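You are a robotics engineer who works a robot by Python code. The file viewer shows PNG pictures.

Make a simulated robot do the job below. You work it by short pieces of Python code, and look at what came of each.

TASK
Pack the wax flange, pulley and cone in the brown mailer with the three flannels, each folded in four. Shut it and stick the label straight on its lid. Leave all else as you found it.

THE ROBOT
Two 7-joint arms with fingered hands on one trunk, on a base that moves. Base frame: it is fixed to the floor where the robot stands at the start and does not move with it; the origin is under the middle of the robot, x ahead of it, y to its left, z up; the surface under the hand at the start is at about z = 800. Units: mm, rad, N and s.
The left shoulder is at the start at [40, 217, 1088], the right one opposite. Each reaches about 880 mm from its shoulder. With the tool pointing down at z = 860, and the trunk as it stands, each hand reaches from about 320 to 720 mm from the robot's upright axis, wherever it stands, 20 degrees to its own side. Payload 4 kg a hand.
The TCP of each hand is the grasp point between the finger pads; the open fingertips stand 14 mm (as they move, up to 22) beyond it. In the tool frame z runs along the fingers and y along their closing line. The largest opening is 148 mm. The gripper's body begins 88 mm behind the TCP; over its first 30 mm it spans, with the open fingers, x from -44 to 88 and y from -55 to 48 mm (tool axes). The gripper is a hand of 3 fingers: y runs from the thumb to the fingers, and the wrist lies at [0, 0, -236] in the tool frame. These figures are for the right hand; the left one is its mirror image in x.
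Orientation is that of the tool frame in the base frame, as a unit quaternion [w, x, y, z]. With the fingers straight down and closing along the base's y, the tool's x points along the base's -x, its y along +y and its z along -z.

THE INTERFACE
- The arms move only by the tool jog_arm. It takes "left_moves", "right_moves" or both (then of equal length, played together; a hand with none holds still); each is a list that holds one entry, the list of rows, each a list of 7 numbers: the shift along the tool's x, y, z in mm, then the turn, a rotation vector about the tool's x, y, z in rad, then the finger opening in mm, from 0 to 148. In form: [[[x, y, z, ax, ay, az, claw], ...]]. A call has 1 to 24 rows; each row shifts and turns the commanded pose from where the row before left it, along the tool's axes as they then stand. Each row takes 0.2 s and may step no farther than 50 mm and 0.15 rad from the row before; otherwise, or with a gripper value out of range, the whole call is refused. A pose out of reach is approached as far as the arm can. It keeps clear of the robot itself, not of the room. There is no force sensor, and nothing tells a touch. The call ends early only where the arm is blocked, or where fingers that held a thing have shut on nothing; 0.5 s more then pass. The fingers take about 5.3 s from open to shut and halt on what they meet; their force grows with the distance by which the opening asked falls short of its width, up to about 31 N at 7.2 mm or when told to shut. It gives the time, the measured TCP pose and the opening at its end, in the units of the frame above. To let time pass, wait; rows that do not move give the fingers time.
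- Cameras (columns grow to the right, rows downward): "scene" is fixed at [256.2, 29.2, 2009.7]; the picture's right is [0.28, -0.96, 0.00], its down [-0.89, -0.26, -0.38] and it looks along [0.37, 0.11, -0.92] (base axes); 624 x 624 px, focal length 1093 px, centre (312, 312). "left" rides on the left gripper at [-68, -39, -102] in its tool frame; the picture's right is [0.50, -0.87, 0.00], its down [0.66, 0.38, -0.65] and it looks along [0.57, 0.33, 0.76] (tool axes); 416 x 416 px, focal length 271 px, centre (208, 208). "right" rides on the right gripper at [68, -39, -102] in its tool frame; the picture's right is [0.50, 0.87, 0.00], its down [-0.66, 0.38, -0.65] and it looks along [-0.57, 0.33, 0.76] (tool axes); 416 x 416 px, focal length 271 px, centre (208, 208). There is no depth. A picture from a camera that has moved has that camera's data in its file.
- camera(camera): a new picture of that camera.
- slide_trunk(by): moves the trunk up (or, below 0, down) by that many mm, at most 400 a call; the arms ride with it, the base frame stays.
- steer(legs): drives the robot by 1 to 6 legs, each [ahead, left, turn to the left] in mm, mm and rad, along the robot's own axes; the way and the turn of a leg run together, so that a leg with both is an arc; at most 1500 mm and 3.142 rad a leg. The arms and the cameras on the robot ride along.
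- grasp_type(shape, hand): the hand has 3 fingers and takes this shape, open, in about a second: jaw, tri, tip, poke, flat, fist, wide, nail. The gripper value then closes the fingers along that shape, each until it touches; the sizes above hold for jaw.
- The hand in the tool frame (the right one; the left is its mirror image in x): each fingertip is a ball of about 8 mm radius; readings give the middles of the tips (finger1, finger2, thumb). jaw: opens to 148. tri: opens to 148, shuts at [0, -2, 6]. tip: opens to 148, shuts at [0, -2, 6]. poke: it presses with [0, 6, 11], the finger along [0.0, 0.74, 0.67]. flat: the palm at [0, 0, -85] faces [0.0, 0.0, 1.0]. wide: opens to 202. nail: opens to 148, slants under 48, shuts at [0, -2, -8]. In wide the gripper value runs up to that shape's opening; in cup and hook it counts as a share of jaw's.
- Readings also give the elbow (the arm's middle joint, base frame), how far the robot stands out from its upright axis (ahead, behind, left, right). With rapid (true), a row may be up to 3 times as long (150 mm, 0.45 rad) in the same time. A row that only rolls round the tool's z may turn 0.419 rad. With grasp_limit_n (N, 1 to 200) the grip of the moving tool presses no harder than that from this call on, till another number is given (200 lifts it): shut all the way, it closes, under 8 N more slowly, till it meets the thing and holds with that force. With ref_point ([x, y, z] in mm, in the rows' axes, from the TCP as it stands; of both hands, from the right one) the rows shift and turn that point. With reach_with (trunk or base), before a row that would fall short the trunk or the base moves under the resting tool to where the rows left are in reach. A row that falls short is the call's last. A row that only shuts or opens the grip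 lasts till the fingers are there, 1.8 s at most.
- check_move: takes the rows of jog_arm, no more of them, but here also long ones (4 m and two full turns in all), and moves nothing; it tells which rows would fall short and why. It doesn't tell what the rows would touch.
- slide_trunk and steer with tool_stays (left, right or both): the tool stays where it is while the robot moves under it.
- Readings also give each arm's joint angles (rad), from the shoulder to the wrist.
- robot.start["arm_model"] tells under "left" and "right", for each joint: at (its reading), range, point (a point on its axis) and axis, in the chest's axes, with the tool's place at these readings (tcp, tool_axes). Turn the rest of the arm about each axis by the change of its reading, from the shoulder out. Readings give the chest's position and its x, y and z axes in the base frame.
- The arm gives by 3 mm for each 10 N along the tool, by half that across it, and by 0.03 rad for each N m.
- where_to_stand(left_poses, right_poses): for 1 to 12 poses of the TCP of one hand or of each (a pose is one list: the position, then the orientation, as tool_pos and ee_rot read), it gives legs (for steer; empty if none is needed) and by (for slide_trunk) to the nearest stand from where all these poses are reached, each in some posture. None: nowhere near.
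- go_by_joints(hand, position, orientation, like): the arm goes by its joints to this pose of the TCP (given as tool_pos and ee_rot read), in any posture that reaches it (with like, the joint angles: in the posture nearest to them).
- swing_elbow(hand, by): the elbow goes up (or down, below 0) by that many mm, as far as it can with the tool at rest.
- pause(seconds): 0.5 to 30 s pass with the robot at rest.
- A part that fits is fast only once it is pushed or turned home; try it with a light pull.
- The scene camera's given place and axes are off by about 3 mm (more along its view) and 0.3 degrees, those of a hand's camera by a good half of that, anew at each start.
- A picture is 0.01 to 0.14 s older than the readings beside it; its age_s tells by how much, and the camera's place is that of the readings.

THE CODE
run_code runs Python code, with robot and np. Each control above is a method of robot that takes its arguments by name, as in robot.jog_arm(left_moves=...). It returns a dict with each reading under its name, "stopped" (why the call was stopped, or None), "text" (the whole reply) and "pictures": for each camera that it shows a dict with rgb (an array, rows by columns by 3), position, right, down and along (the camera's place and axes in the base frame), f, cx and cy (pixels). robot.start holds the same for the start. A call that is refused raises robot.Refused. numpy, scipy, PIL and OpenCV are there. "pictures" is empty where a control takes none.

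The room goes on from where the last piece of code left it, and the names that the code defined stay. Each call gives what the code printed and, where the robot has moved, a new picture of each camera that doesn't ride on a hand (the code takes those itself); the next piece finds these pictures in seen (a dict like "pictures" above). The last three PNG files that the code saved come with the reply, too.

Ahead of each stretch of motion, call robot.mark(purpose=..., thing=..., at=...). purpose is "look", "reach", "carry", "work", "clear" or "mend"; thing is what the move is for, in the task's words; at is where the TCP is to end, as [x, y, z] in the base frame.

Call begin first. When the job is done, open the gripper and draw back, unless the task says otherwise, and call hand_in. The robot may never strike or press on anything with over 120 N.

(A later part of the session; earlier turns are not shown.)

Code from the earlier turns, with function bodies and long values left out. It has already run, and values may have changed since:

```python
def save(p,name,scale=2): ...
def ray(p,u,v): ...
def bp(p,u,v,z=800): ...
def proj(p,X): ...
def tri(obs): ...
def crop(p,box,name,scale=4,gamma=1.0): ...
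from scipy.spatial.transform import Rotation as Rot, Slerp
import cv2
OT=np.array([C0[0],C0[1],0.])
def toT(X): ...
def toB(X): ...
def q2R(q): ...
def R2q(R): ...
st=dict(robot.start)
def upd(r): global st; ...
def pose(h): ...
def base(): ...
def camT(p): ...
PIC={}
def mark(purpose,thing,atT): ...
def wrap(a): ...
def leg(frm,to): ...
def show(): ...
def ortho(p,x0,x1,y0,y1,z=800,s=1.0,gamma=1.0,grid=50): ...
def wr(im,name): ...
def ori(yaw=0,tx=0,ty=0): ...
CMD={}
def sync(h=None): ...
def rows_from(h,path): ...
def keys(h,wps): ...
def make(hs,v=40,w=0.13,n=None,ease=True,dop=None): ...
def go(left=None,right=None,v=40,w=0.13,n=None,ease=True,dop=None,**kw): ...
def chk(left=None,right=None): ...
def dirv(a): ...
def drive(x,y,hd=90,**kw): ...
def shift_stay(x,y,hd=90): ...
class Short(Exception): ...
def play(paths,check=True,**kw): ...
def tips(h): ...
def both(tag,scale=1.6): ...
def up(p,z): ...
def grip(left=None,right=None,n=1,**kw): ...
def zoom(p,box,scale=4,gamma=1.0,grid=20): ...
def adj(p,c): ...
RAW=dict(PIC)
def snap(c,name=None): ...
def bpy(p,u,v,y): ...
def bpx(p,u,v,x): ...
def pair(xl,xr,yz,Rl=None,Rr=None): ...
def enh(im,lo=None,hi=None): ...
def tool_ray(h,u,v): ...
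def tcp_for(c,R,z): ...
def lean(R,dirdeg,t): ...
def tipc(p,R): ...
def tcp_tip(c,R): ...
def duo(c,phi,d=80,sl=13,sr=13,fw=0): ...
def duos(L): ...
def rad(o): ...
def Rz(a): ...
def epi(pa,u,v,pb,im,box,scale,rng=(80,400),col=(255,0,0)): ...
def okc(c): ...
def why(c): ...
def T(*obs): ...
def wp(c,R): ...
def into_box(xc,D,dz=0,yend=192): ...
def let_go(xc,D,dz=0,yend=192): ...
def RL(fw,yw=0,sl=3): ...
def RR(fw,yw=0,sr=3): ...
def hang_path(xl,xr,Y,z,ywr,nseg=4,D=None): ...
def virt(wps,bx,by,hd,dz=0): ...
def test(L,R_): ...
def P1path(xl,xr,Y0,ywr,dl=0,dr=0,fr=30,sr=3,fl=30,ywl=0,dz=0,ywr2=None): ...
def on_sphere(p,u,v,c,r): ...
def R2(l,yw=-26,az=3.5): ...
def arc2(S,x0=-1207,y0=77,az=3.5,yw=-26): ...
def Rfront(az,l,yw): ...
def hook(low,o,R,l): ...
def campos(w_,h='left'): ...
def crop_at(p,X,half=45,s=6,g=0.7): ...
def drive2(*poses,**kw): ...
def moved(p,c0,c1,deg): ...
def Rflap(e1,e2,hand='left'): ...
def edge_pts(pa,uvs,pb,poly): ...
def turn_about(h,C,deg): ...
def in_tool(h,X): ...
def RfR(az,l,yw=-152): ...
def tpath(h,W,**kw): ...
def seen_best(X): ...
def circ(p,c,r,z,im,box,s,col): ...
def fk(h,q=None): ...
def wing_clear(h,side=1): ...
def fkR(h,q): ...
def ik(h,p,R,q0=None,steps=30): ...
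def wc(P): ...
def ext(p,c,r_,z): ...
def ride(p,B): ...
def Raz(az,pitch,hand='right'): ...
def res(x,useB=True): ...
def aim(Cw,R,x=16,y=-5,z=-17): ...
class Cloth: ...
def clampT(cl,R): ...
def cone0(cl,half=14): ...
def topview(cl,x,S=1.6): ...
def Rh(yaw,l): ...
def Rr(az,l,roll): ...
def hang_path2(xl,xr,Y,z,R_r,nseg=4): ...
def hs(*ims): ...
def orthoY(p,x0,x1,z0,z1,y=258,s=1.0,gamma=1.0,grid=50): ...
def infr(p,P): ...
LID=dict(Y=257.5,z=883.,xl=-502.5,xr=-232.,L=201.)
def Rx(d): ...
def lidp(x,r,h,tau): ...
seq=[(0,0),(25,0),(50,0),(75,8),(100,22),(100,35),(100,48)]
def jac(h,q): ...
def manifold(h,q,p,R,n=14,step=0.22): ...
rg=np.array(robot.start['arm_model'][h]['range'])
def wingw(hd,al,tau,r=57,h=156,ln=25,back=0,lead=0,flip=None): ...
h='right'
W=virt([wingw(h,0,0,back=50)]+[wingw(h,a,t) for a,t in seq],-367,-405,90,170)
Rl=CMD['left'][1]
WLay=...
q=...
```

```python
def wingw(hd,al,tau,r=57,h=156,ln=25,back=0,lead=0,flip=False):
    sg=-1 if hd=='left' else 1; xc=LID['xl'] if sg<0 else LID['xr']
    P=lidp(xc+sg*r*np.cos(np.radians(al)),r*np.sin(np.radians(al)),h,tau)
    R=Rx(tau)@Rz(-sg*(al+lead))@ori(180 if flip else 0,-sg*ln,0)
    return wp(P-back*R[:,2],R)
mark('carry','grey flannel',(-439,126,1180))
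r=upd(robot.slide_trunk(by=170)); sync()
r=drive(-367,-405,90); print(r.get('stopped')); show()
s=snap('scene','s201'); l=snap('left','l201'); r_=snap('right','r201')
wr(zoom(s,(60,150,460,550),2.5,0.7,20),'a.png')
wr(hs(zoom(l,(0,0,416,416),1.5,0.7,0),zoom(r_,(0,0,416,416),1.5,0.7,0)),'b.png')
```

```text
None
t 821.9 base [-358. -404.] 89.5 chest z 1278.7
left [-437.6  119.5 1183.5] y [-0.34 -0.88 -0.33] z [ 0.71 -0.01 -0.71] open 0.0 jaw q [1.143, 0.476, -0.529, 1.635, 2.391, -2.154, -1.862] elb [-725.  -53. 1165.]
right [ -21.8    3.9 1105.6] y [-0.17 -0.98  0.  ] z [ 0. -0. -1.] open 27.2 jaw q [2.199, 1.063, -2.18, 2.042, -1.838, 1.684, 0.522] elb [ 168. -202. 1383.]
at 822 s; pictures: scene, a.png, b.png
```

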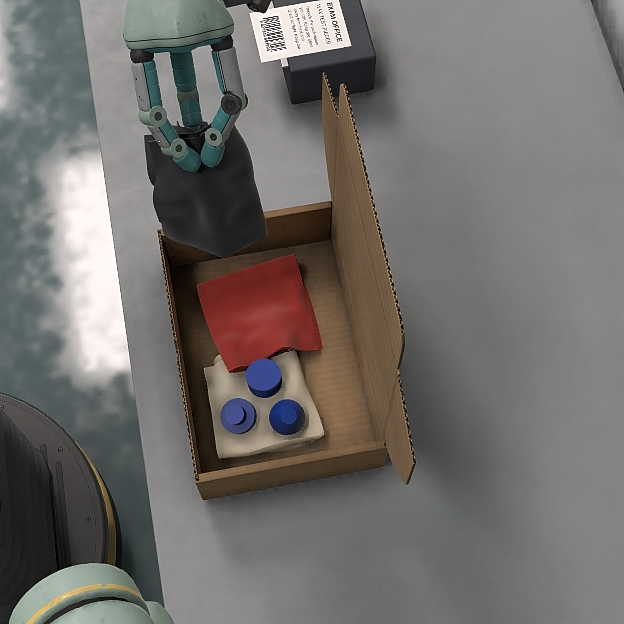

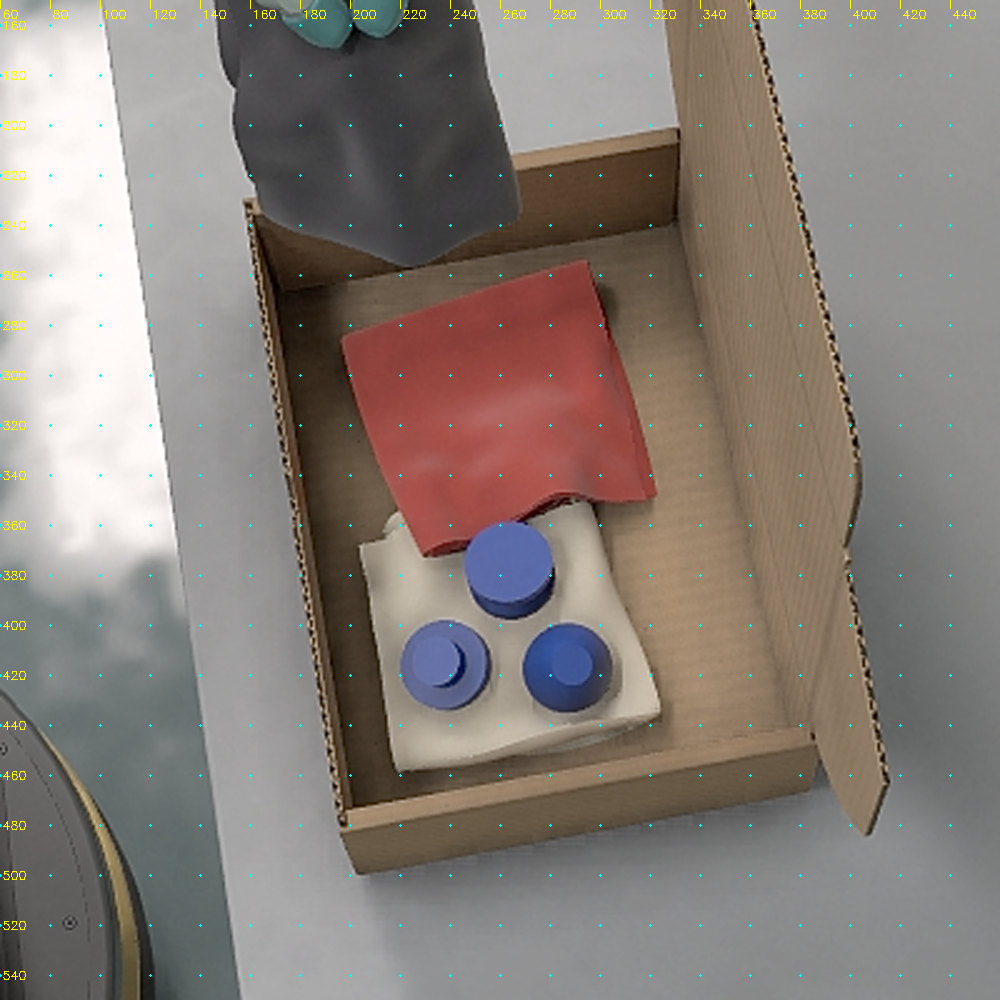

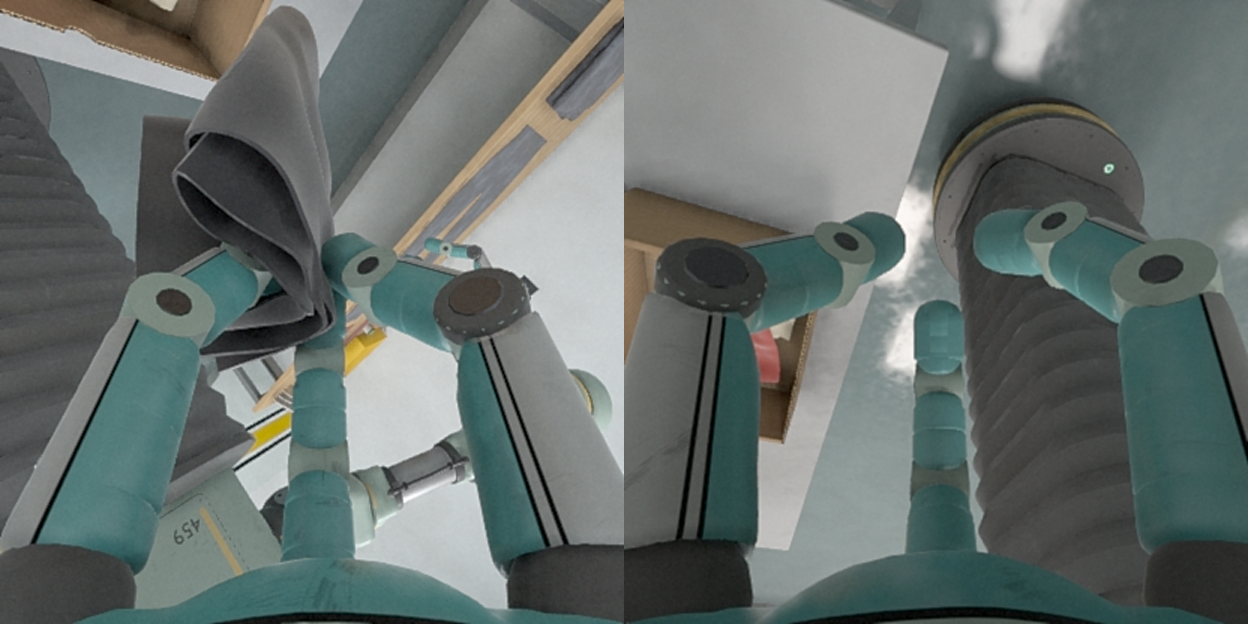

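```python
print(tipc(*pose('left')))
print(T((s,268,238),(l,190,5)))
print(T((s,162,235),(l,95,77)))
for z in (1075,1085,1095,1105): print(z,np.round(bp(s,162,235,z)),np.round(bp(s,227,256,z)),np.round(bp(s,268,238,z)))
wr(zoom(s,(120,80,300,280),5,0.5,20),'a.png')
```

```text
[-432.71  121.26 1179.91]
[-391.  168. 1078.] err 2.7 from left 125
[-390.65  167.65 1078.13]
[-420.   81. 1052.] err 15.4 from left 138
[-420.16   81.4  1051.74]
1075 [-414.   71. 1075.] [-381.  128. 1075.] [-392.  169. 1075.]
1085 [-409.   72. 1085.] [-376.  128. 1085.] [-387.  169. 1085.]
1095 [-404.   72. 1095.] [-371.  128. 1095.] [-382.  168. 1095.]
1105 [-399.   73. 1105.] [-366.  128. 1105.] [-377.  168. 1105.]
at 822 s; pictures: a.png
```

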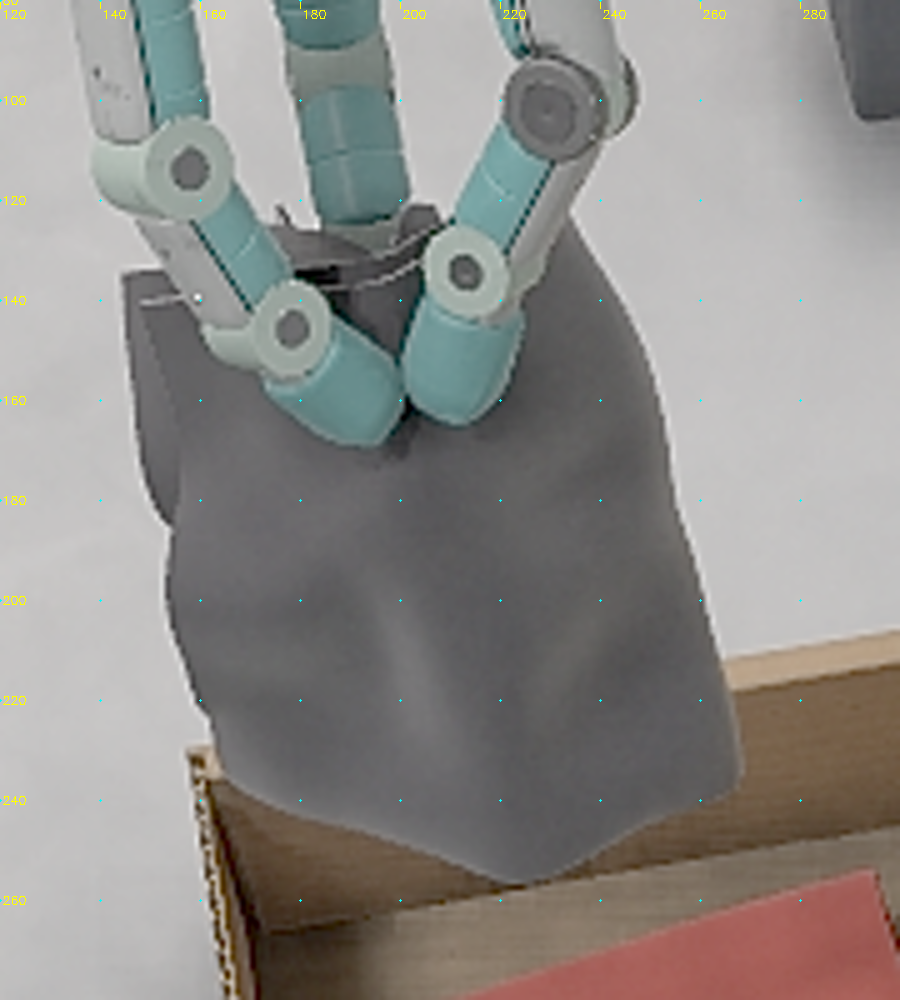

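```python
Rl=Rfront(0,45,-28)
mark('carry','grey flannel',(-356,138,866))
go(left=[wp((-345,134,1080),Rl),wp((-305,138,985),Rl),wp((-303,138,940),Rl)],v=35)
go(left=[wp((-328,138,915),Rl),wp((-347,138,888),Rfront(0,43,-28)),wp((-355,138,867),Rfront(0,40,-28))],v=12,w=0.05)
s=snap('scene','s202'); l=snap('left','l202')
wr(zoom(s,(140,200,420,500),3.2,0.6,20),'a.png')
wr(zoom(l,(0,0,416,416),2,0.6,0),'b.png')
```

```text
left at [-306.3  136.3  944.1] err [1.6 0.  0.5] rot err [0.005, 0.001, -0.001] open 0.0
left at [-358.6  136.3  871.3] err [0.9 0.1 0.3] rot err [-0.002, 0.0, -0.004] open 0.0
at 828 s; pictures: scene, a.png, b.png
```

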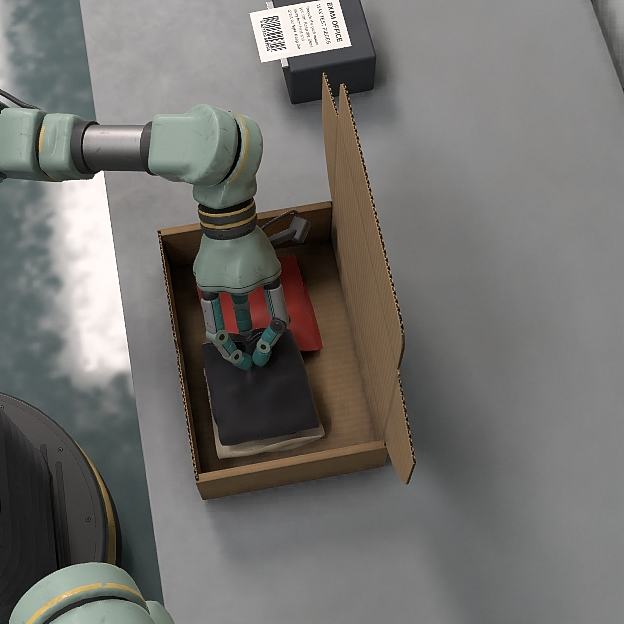

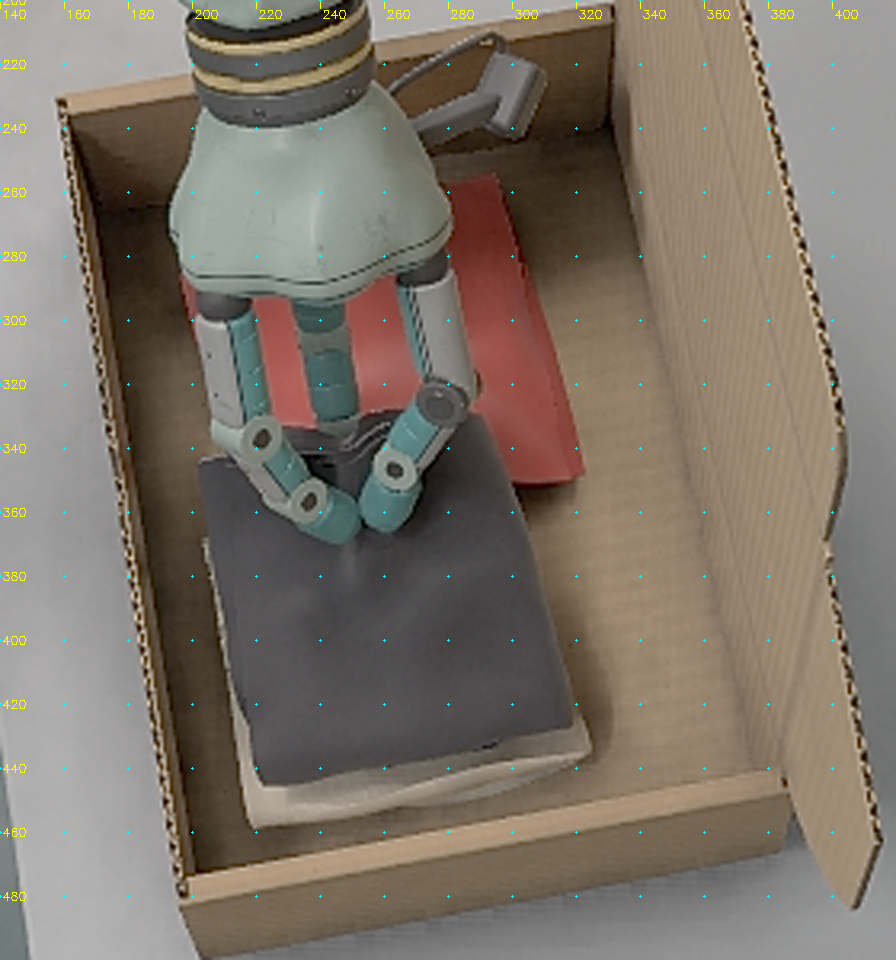

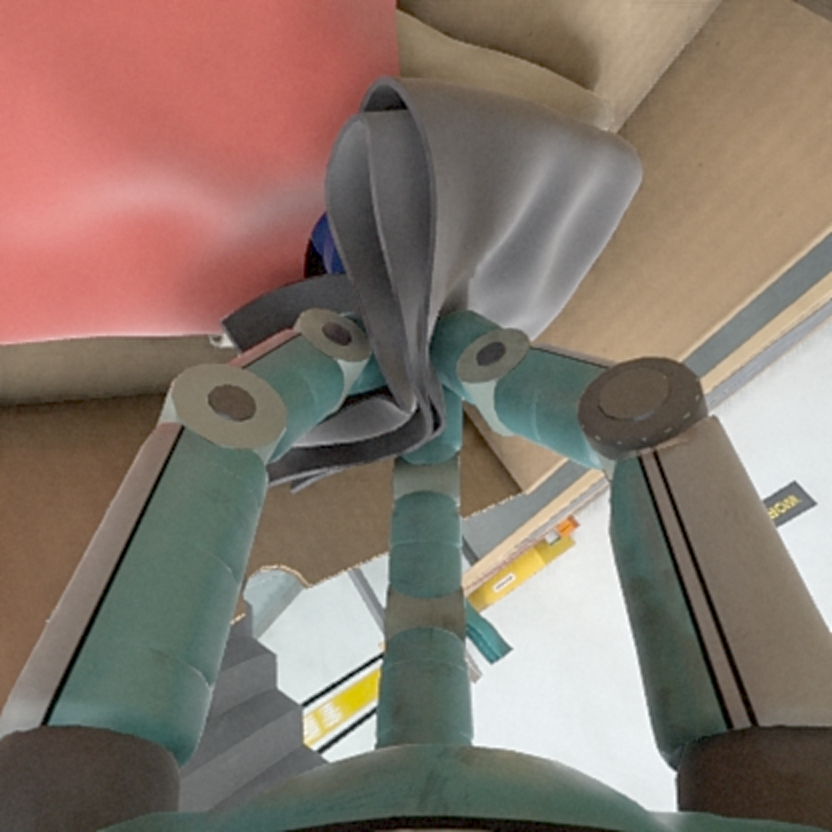

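```python
wr(zoom(l,(90,30,260,260),5,0.5,20),'a.png')
for u,v in [(111,161),(120,175),(150,140),(176,138),(146,245),(135,238)]:
    print((u,v),[np.round(bp(l,u,v,z)).tolist() for z in (850,840,830,820,810)])
print(l['position'])
```

```text
(111, 161) [[-400.0, 135.0, 850.0], [-392.0, 126.0, 840.0], [-384.0, 116.0, 830.0], [-376.0, 107.0, 820.0], [-368.0, 98.0, 810.0]]
(120, 175) [[-393.0, 127.0, 850.0], [-384.0, 117.0, 840.0], [-375.0, 106.0, 830.0], [-366.0, 96.0, 820.0], [-357.0, 85.0, 810.0]]
(150, 140) [[-387.0, 147.0, 850.0], [-377.0, 139.0, 840.0], [-368.0, 131.0, 830.0], [-358.0, 124.0, 820.0], [-348.0, 116.0, 810.0]]
(176, 138) [[-374.0, 149.0, 850.0], [-363.0, 142.0, 840.0], [-351.0, 134.0, 830.0], [-340.0, 127.0, 820.0], [-329.0, 119.0, 810.0]]
(146, 245) [[-345.0, 55.0, 850.0], [-329.0, 35.0, 840.0], [-314.0, 15.0, 830.0], [-298.0, -6.0, 820.0], [-282.0, -26.0, 810.0]]
(135, 238) [[-360.0, 69.0, 850.0], [-346.0, 51.0, 840.0], [-333.0, 32.0, 830.0], [-320.0, 14.0, 820.0], [-306.0, -5.0, 810.0]]
[-456.27  202.42  922.01]
at 828 s; pictures: a.png
```

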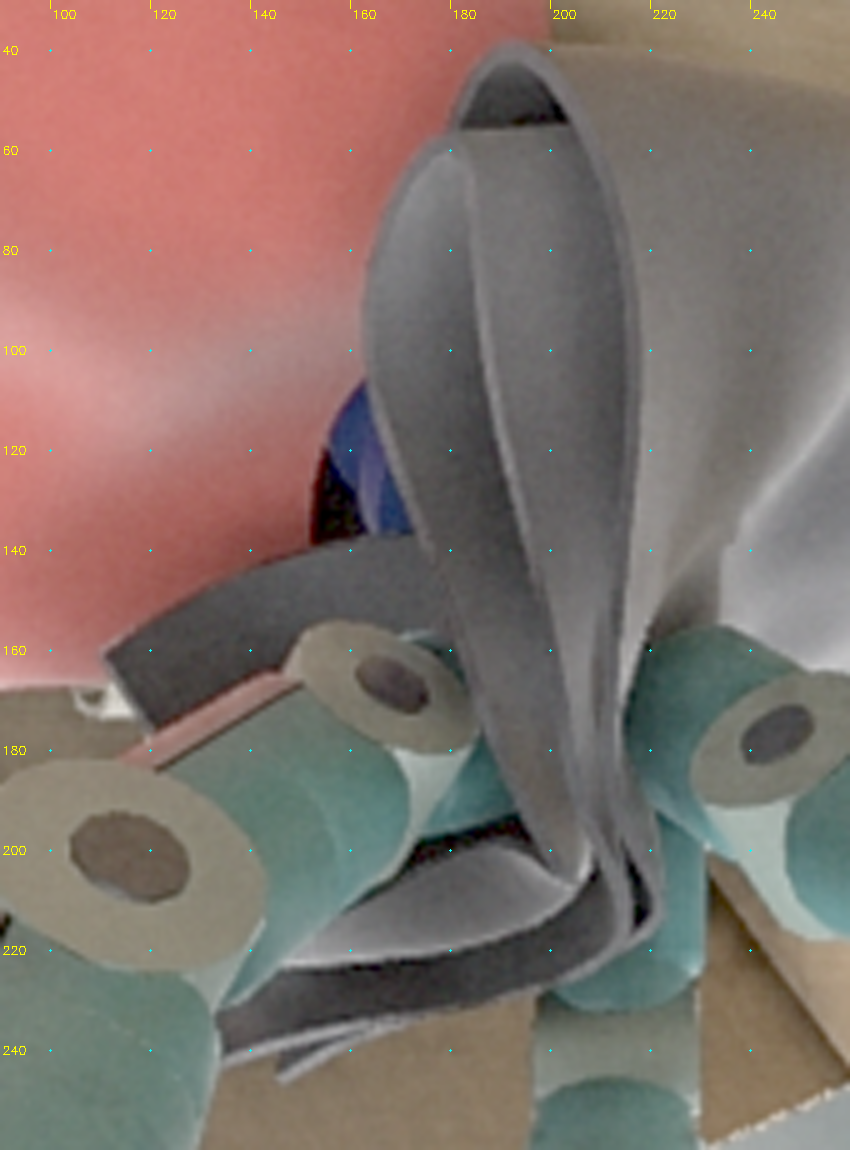

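```python
box=(60,20,300,280); sc=4
im=zoom(l,box,sc,0.5,20).copy()
def drawc(im,p,box,sc,c,r,z,col):
    P=np.array([proj(p,(c[0]+r*np.cos(a),c[1]+r*np.sin(a),z)) for a in np.linspace(0,2*np.pi,40)])
    cv2.polylines(im,[((P-box[:2])*sc).astype('i4')],True,col,1)
def drawl(im,p,box,sc,Ps,col,cl=False):
    P=np.array([proj(p,x) for x in Ps]); cv2.polylines(im,[((P-box[:2])*sc).astype('i4')],cl,col,1)
for z in (815,838): drawc(im,l,box,sc,(-340,147),20,z,(0,255,0))
drawc(im,l,box,sc,(-303,109),20,818,(255,255,0)); drawc(im,l,box,sc,(-303,109),9,840,(255,255,0))
drawc(im,l,box,sc,(-294,165),20,815,(255,0,255)); drawc(im,l,box,sc,(-294,165),9,845,(255,0,255))
drawl(im,l,box,sc,[(-385,195,822),(-385,80,822),(-260,80,822)],(0,255,255))
wr(im,'a.png')
wr(ortho(s,-450,-200,40,270,z=855,s=4,gamma=0.5,grid=25),'b.png')
for k in ('l196','l197','l198','l199'):
    if k in PIC: print(k,np.round(PIC[k]['position']))
wr(hs(*[zoom(PIC[k],(60,0,330,300),2,0.55,0) for k in ('l197','l198','l199') if k in PIC]),'c.png')
```

```text
l196 [-1325.   183.   800.]
l197 [-1325.   183.   800.]
l198 [-1311.   180.   872.]
l199 [-1236.   175.  1055.]
at 828 s; pictures: a.png, b.png, c.png
```

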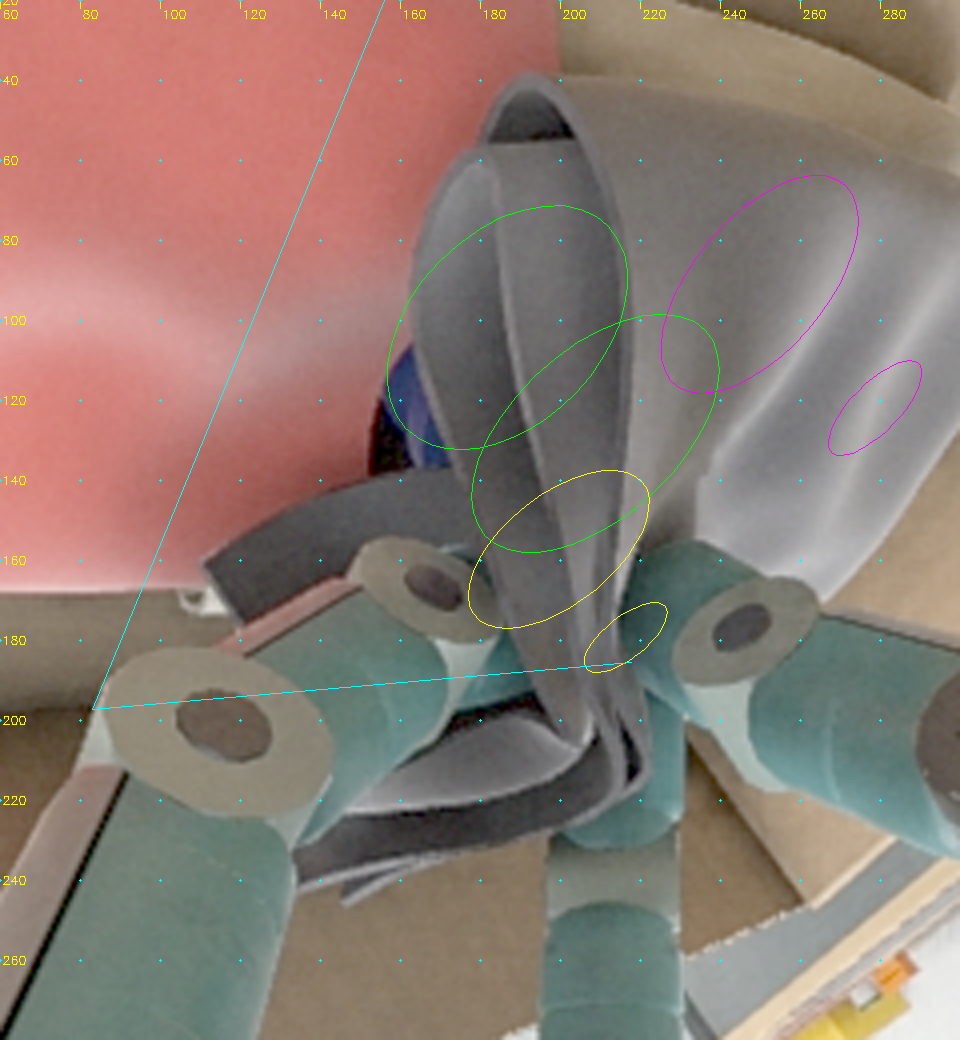

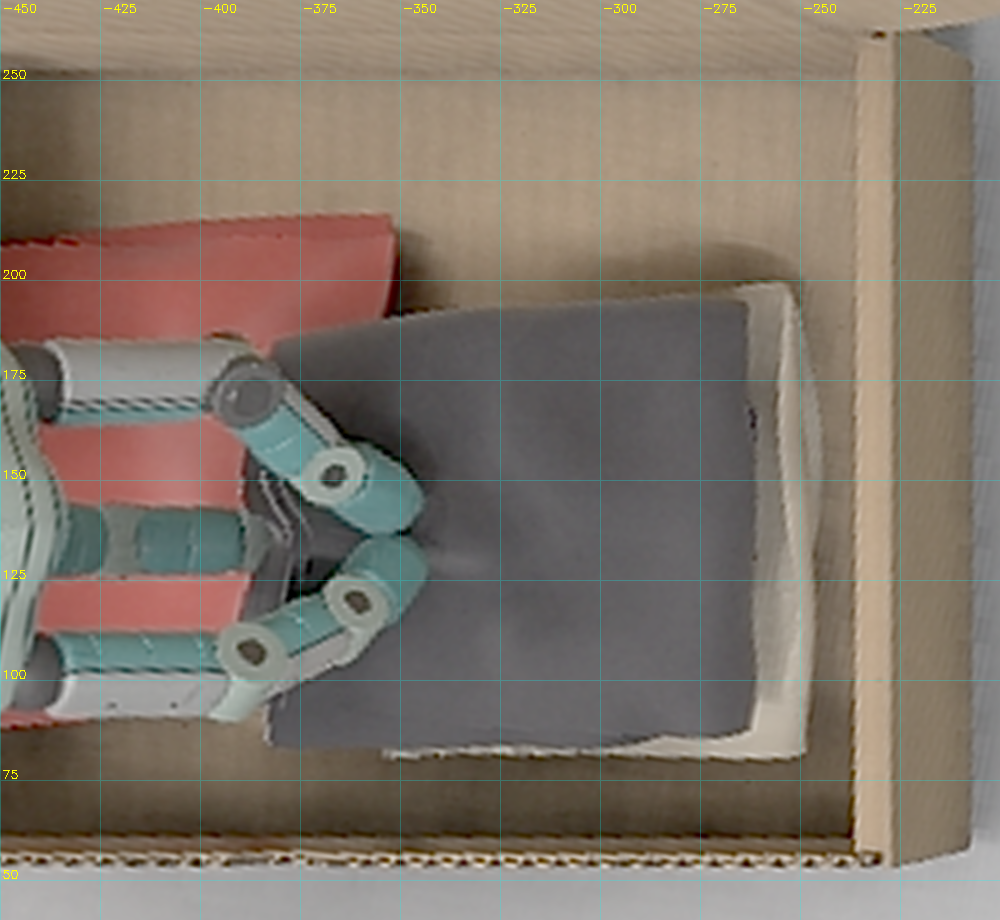

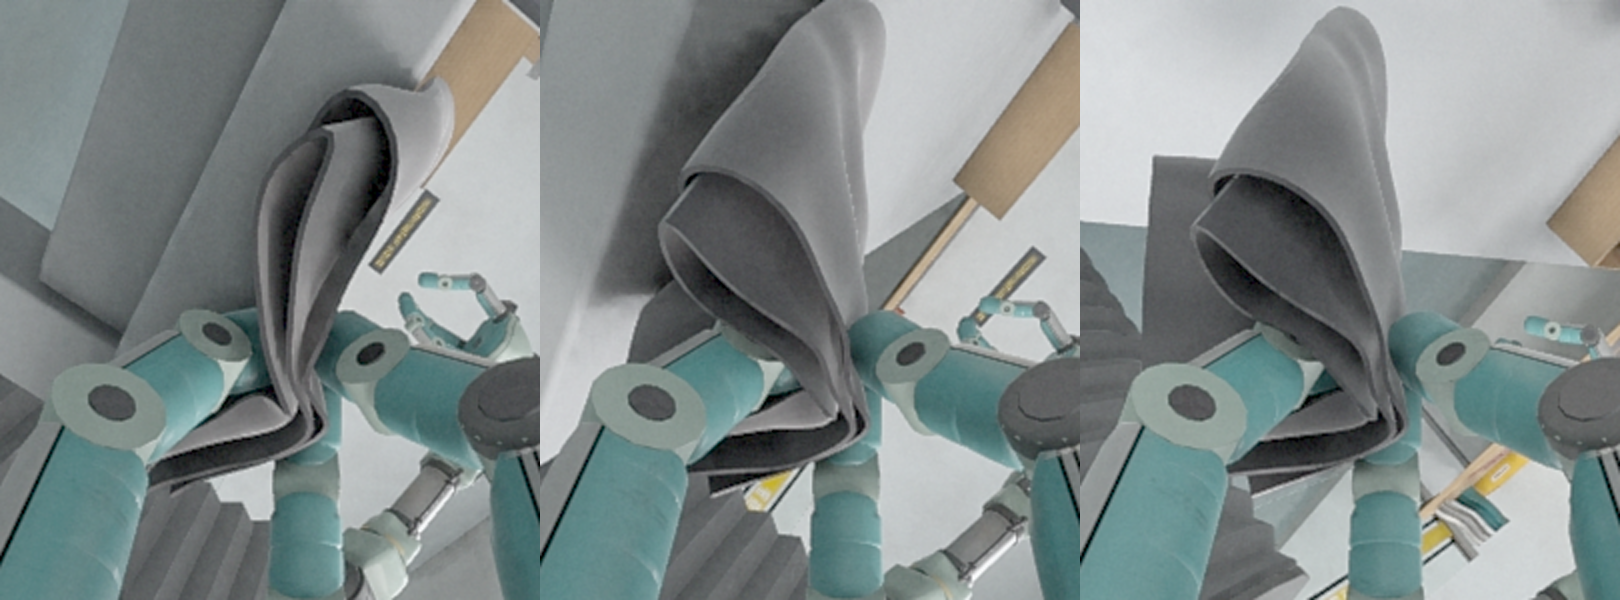

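```python
mark('carry','grey flannel',(-359,153,862))
go(left=[wp((-359,153,862),Rfront(-4,39,-28))],v=6,w=0.04)
s=snap('scene','s203'); l=snap('left','l203')
wr(ortho(s,-520,-200,40,270,z=855,s=3,gamma=0.5,grid=25),'a.png')
wr(zoom(l,(60,20,330,280),4,0.5,20),'b.png')
```

```text
left at [-362.9  151.3  866.3] err [ 0.8 -0.3  0.2] rot err [-0.003, 0.001, 0.002] open 0.0
at 829 s; pictures: scene, a.png, b.png
```

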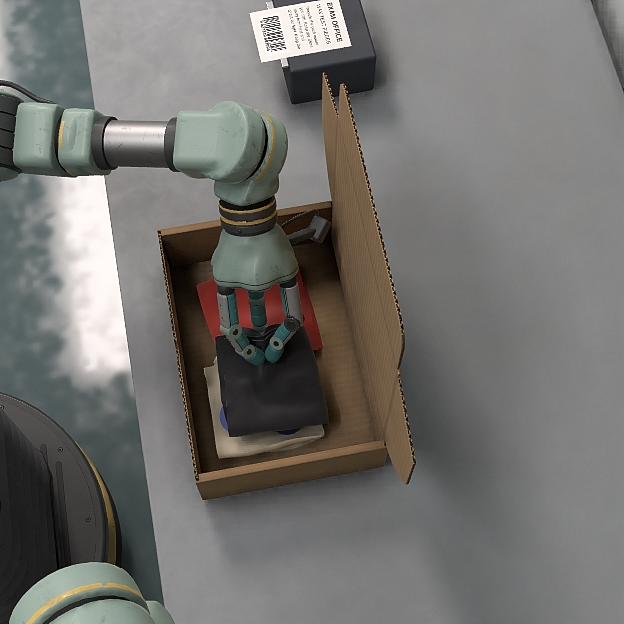

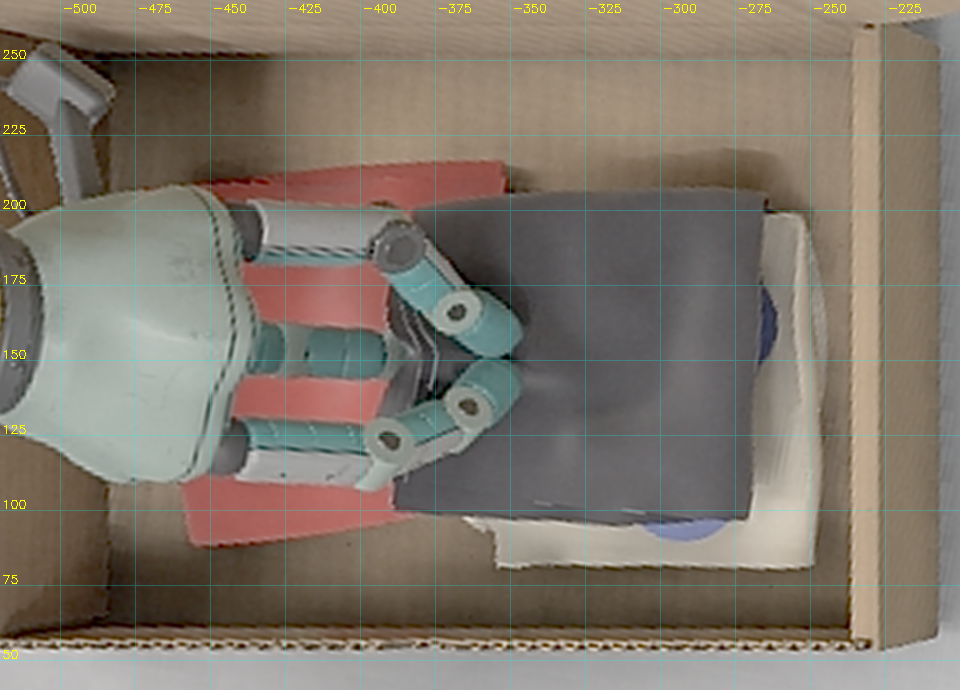

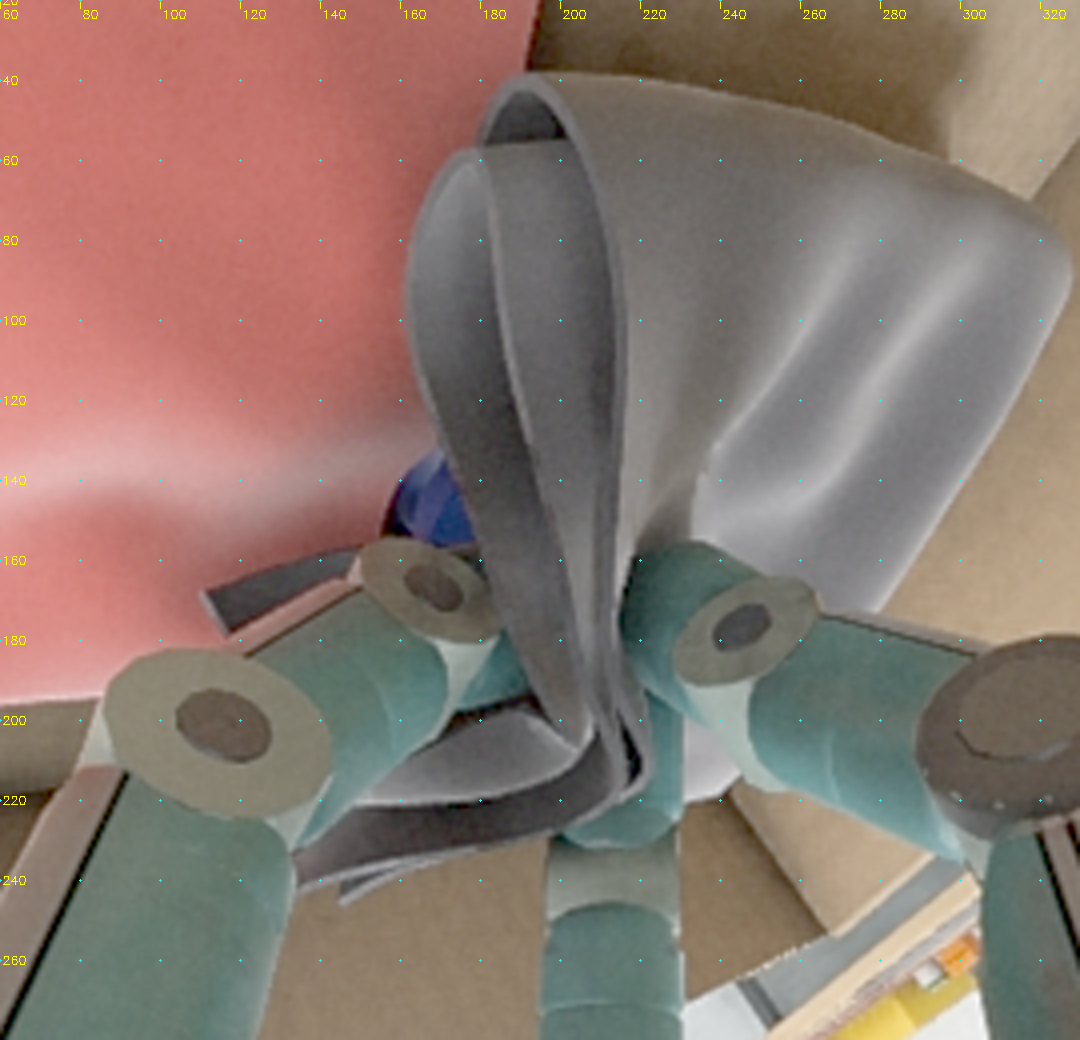

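```python
mark('clear','grey flannel',(-415,146,905))
go(left=[wp((-362,153,863),Rfront(-4,38,-28))+(26,)],v=6,w=0.04,dop=7)
go(left=[wp((-385,152,866),Rfront(-3,34,-28))+(28,),wp((-404,150,875),Rfront(-1,30,-28))+(28,),wp((-415,146,905),Rfront(0,28,-24))+(28,)],v=10,w=0.06)
s=snap('scene','s204'); l=snap('left','l204')
wr(ortho(s,-520,-200,40,270,z=848,s=3,gamma=0.5,grid=25),'a.png')
wr(zoom(l,(60,0,380,280),3.5,0.5,20),'b.png')
```

```text
left at [-365.4  151.5  866.9] err [ 1.2 -0.1 -0.2] rot err [-0.003, 0.0, 0.003] open 26.8
left at [-417.3  144.   910. ] err [ 1.2 -0.2  0.1] rot err [0.005, 0.001, -0.005] open 27.6
at 832 s; pictures: scene, a.png, b.png
```

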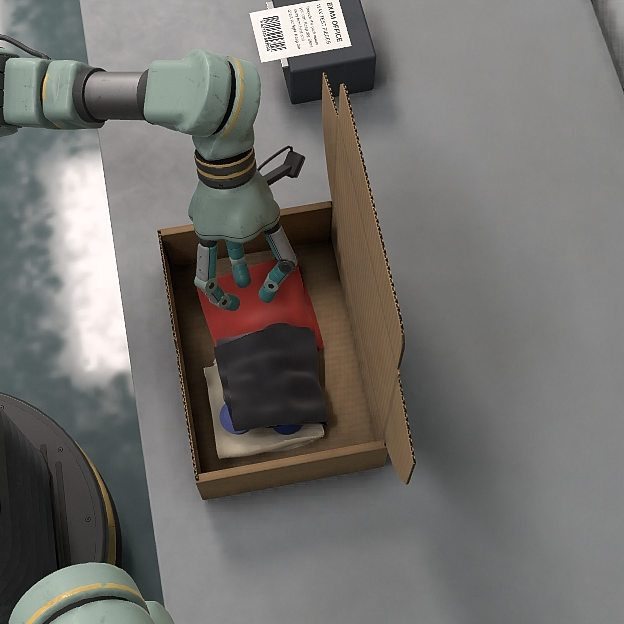

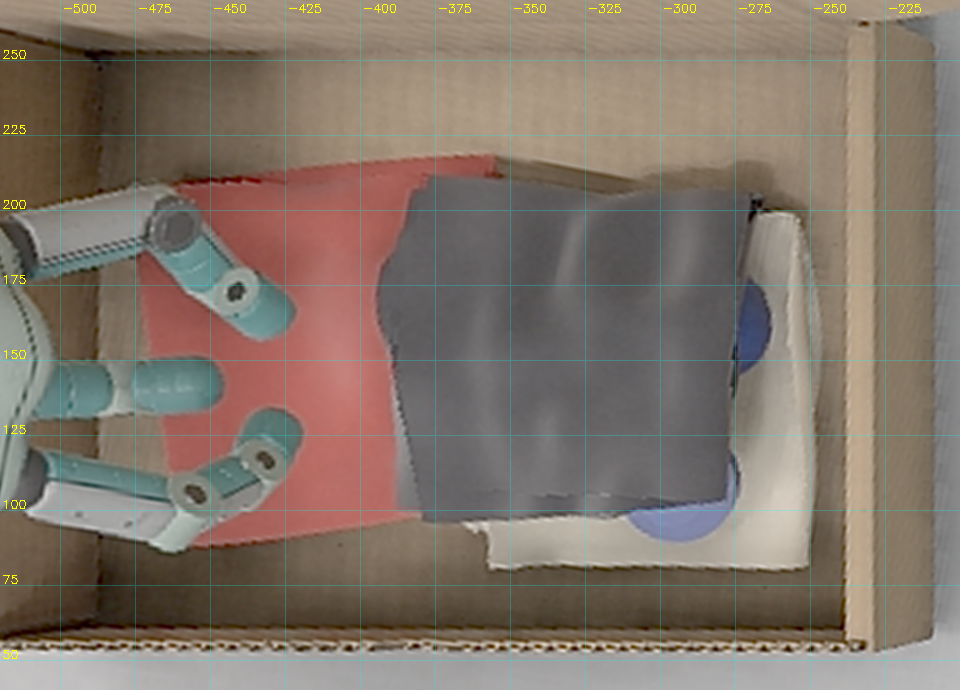

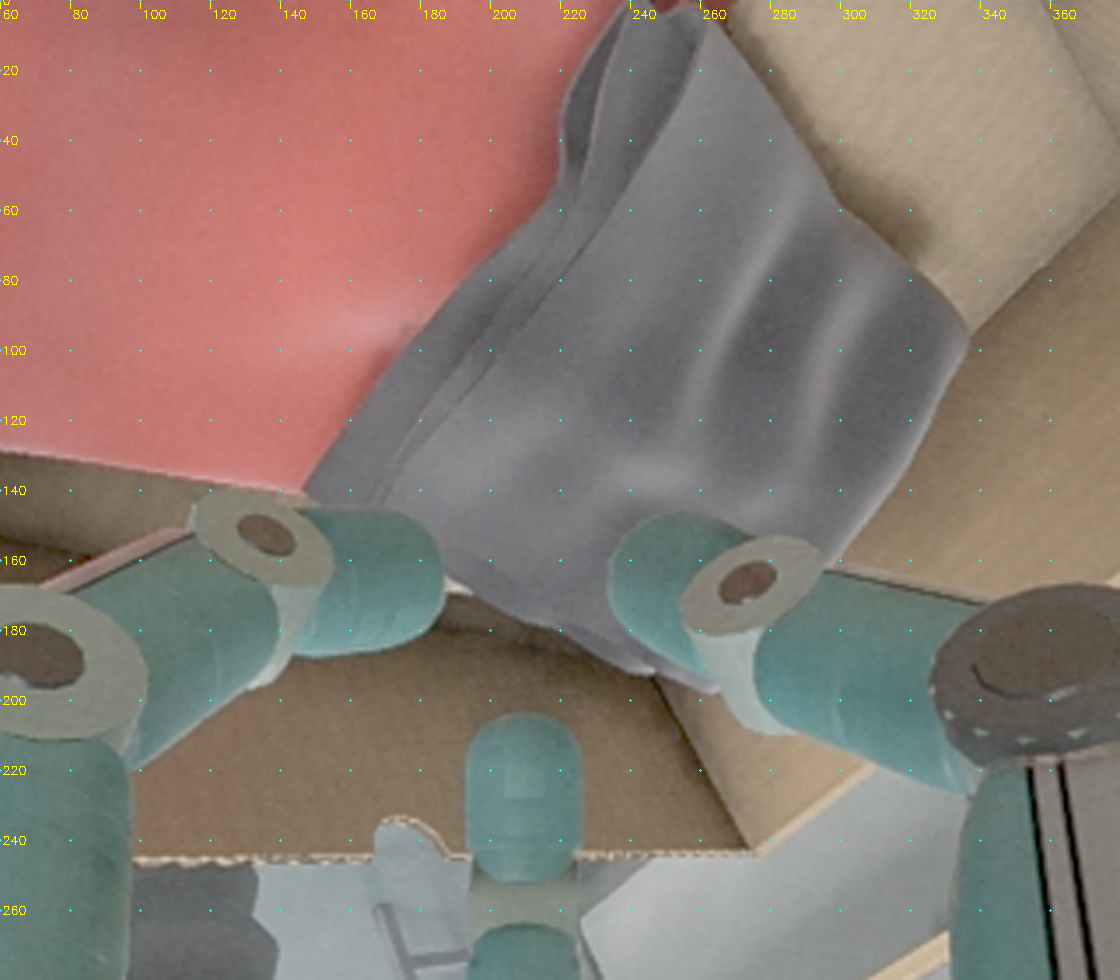

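```python
Rr0=ori(0,-25,0)
pT,RT=wp((-20,170,1170),Rr0)
q0=np.array(st['right_joint angles'])
qT,P=ik('right',pT,RT,np.array([1.38,0.36,-0.67,0.68,2.05,-2.29,-2.08]),steps=20); print(np.round(qT,2),np.round(P[-1]))
qT2,P=ik('right',pT,RT,np.array([1.8,0.6,-1.7,0.8,2.6,-1.6,-2.5]),steps=20); print(np.round(qT2,2),np.round(P[-1]))
for f in np.linspace(0,1,11):
    P=fk('right',q0+(qT-q0)*f); print(round(f,1),'elb',np.round(P[3]),'wr',np.round(P[5]),'tcp',np.round(P[-1]))
```

```text
[ 90.05   5.81 145.7    8.93   4.38  24.55  25.78] [ -786.  -229. -1072.]
[1147.24   58.57 -674.13 -615.04 -561.79  420.62    6.6 ] [-1250.    12.  -892.]
0.0 elb [ -804.  -102. -1150.] wr [ -552.    -9. -1225.] tcp [ -452.    -9. -1011.]
0.1 elb [-869. -240. -974.] wr [-609. -338. -942.] tcp [ -600.  -154. -1090.]
0.2 elb [ -942.  -386. -1074.] wr [ -668.  -367. -1128.] tcp [ -439.  -330. -1172.]
0.3 elb [-637. -210. -828.] wr [-438. -379. -928.] tcp [-495. -458. -713.]
0.4 elb [ -702.  -233. -1448.] wr [ -920.  -404. -1416.] tcp [ -882.  -504. -1206.]
0.5 elb [-508. -693. -944.] wr [-681. -912. -926.] tcp [ -831. -1047.  -804.]
0.6 elb [ -268.  -245. -1261.] wr [  -17.  -210. -1378.] tcp [  -93.  -433. -1399.]
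0.7 elb [ -353.  -605. -1334.] wr [ -140.  -668. -1503.] tcp [ -118.  -558. -1710.]
0.8 elb [ -309.  -540. -1337.] wr [ -169.  -375. -1513.] tcp [  -32.  -428. -1698.]
0.9 elb [ -277.  -589. -1082.] wr [ -196.  -425. -1294.] tcp [ -409.  -526. -1285.]
1.0 elb [ -425.  -200. -1410.] wr [ -669.  -226. -1277.] tcp [ -786.  -229. -1072.]
at 832 s; pictures: none, as the robot has not moved
```

```python
sb=robot.camera(camera='scene')['pictures']['scene']; sT=RAW['s204']
A=np.array([sb[k] for k in ('right','down','along')],float).T; B=np.array([sT[k] for k in ('right','down','along')],float).T
M=A@np.linalg.inv(B); print(M)
ang=np.arctan2(M[1,0],M[0,0]); print(np.degrees(ang))
RT=np.array([[np.cos(ang),-np.sin(ang),0],[np.sin(ang),np.cos(ang),0],[0,0,1.]])
print(toT(sb['position']),sT['position']); show(); print(CMD['right'][0])
```

```text
[[-0.89  0.46 -0.  ]
 [-0.46 -0.89 -0.  ]
 [-0.    0.    1.  ]]
-152.814596378563
[  66.17  126.43 2009.7 ] [  66.17  126.43 2009.7 ]
t 832.0 base [-358. -404.] 89.5 chest z 1279.2
left [-417.3  144.   910. ] y [-0.36 -0.91 -0.2 ] z [ 0.47  0.   -0.88] open 27.6 jaw q [0.745, 0.229, -0.497, 1.412, 1.698, -2.124, -2.225] elb [-640. -103. 1034.]
right [ -19.5    3.9 1104.8] y [-0.17 -0.98  0.01] z [-0.   -0.01 -1.  ] open 27.2 jaw q [2.197, 1.063, -2.18, 2.042, -1.84, 1.682, 0.522] elb [ 168. -202. 1383.]
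[ -21.83    3.9  1105.6 ]
at 832 s; pictures: none, as the robot has not moved
```

```python
RT_keep=RT.copy(); OT_keep=np.array(OT).copy()
p_t,R_t=wp((-20,170,1170),Rr0)
q0=np.array(st['right_joint angles'])
qT,P=ik('right',p_t,R_t,np.array([1.38,0.36,-0.67,0.68,2.05,-2.29,-2.08]),steps=20); print(np.round(qT,2),np.round(P[-1]))
for f in np.linspace(0,1,11):
    P=fk('right',q0+(qT-q0)*f); print(round(f,1),'elb',np.round(P[3]),'wr',np.round(P[5]),'tcp',np.round(P[-1]))
for qq in manifold('right',qT,p_t,R_t)[::3]: print(np.round(qq,2),np.round(fk('right',qq)[3]))
```

```text
[ 1.46  0.73 -0.84  1.02  2.63 -2.58 -1.76] [ -17.  168. 1175.]
0.0 elb [ 169. -202. 1382.] wr [ -20.    0. 1343.] tcp [ -20.   -0. 1107.]
0.1 elb [ 161. -186. 1379.] wr [ -22.   24. 1362.] tcp [-129.   49. 1154.]
0.2 elb [ 153. -171. 1373.] wr [ -23.   46. 1381.] tcp [-209.  112. 1252.]
0.3 elb [ 145. -157. 1366.] wr [ -22.   65. 1398.] tcp [-222.  186. 1370.]
0.4 elb [ 137. -143. 1357.] wr [ -17.   83. 1413.] tcp [-164.  262. 1456.]
0.5 elb [ 129. -130. 1346.] wr [  -9.  100. 1424.] tcp [ -69.  323. 1471.]
0.6 elb [ 121. -118. 1333.] wr [   2.  116. 1430.] tcp [  13.  351. 1413.]
0.7 elb [ 112. -107. 1319.] wr [  18.  131. 1431.] tcp [  46.  336. 1318.]
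0.8 elb [ 104.  -98. 1304.] wr [  37.  144. 1425.] tcp [  33.  285. 1236.]
0.9 elb [  97.  -90. 1287.] wr [  59.  157. 1411.] tcp [   2.  221. 1191.]
1.0 elb [  89.  -84. 1268.] wr [  82.  168. 1389.] tcp [ -17.  168. 1175.]
[ 1.69  0.81 -1.4   1.02  4.34 -4.14 -0.45] [ 106. -101. 1318.]
[ 1.53  0.76 -1.02  1.02  3.93 -3.87 -0.58] [  97.  -90. 1284.]
[ 1.42  0.7  -0.73  1.02  3.49 -3.58 -0.82] [  82.  -80. 1259.]
[ 1.38  0.65 -0.58  1.02  3.06 -3.24 -1.14] [  72.  -73. 1247.]
[ 1.4   0.67 -0.64  1.02  2.72 -2.85 -1.52] [  76.  -76. 1252.]
[ 1.51  0.75 -0.97  1.02  2.62 -2.45 -1.86] [  95.  -89. 1280.]
[ 1.71  0.81 -1.43  1.02  2.69 -2.13 -2.12] [ 107. -102. 1321.]
[ 1.93  0.79 -1.92  1.02  2.85 -1.87 -2.36] [ 103. -110. 1366.]
[ 2.11  0.7  -2.4   1.02  3.11 -1.69 -2.6 ] [  83. -111. 1411.]
[ 2.22  0.55 -2.84  1.02  3.46 -1.58 -2.87] [  46. -103. 1448.]
at 832 s; pictures: none, as the robot has not moved
```

```python
def R2q(R):
    x,y,z,w=Rot.from_matrix(R).as_quat(); return [float(w),float(x),float(y),float(z)]
p_t,R_t=wp((-85,235,1185),Rr0)
qT,P=ik('right',p_t,R_t,np.array([1.38,0.36,-0.67,0.68,2.05,-2.29,-2.08]),steps=20); print(np.round(qT,2),np.round(P[-1]))
cor=np.array([-235,258,1161.])
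print([round(np.linalg.norm(fk('right',q0+(qT-q0)*f)[-1]-cor)) for f in np.linspace(0,1,11)])
mark('reach',"mailer's right wing",p_t)
try:
    r=upd(robot.go_by_joints(hand='right',position=[float(v) for v in toB(p_t)],orientation=R2q(RT@R_t),like=[float(v) for v in qT])); sync('right'); print(r.get('stopped'))
except robot.Refused as e: print('refused',e)
show()
```

```text
[ 1.59  0.4  -0.73  0.55  2.32 -2.57 -1.93] [ -82.  233. 1190.]
[340, 215, 165, 261, 377, 446, 450, 395, 304, 214, 157]
None
t 839.9 base [-358. -404.] 89.5 chest z 1278.3
left [-417.9  144.2  909.4] y [-0.35 -0.91 -0.19] z [ 0.47  0.   -0.88] open 27.6 jaw q [0.745, 0.23, -0.499, 1.421, 1.7, -2.126, -2.211] elb [-640. -103. 1033.]
right [ -81.2  235.9 1190.1] y [ 0. -1.  0.] z [-0.43 -0.   -0.9 ] open 27.2 jaw q [1.592, 0.421, -0.742, 0.583, 2.363, -2.585, -1.908] elb [  -8.  -31. 1308.]
at 840 s; pictures: scene
```

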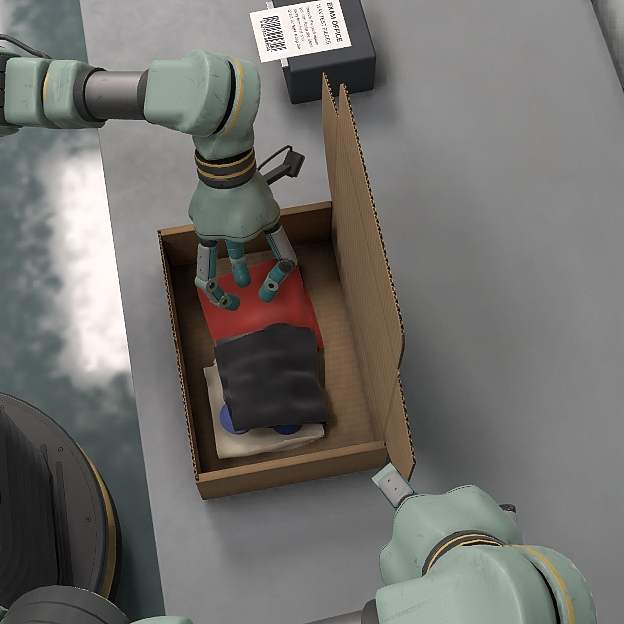

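```python
Lpre=[wp((-480,146,985),Rfront(0,27,-15))+(30,),wp((-590,190,1085),ori(0,25,0))+(32,),wingw('left',0,0,back=58)+(34,)]
p0,R0=CMD['right']; pe,Re=wingw('right',0,0,back=58)
Rpre=[(p0+(pe-p0)*0.3,Re,30),(p0+(pe-p0)*0.7,Re,32),(pe,Re,34)]
seq=[(0,0),(25,0),(50,0),(75,4),(92,12),(101,22),(101,35),(101,48)]
print(test(Lpre+[wingw('left',a,t) for a,t in seq],Rpre+[wingw('right',a,t) for a,t in seq]))
mark('reach',"mailer's wings",Lpre[-1][0])
go(left=Lpre,right=Rpre,v=35)
s=snap('scene','s205'); l=snap('left','l205'); r_=snap('right','r205')
wr(hs(zoom(l,(0,0,416,416),2,0.7,40),zoom(r_,(0,0,416,416),2,0.7,40)),'a.png')
```

```text
(True, [])
left at [-585.2  255.3 1096.8] err [ 1.3 -0.2 -0.2] rot err [0.002, -0.002, 0.001] open 33.8
right at [-149.6  255.3 1096.6] err [-1.6 -0.2 -0.4] rot err [-0.002, 0.002, 0.001] open 34.2
at 843 s; pictures: scene, a.png
```

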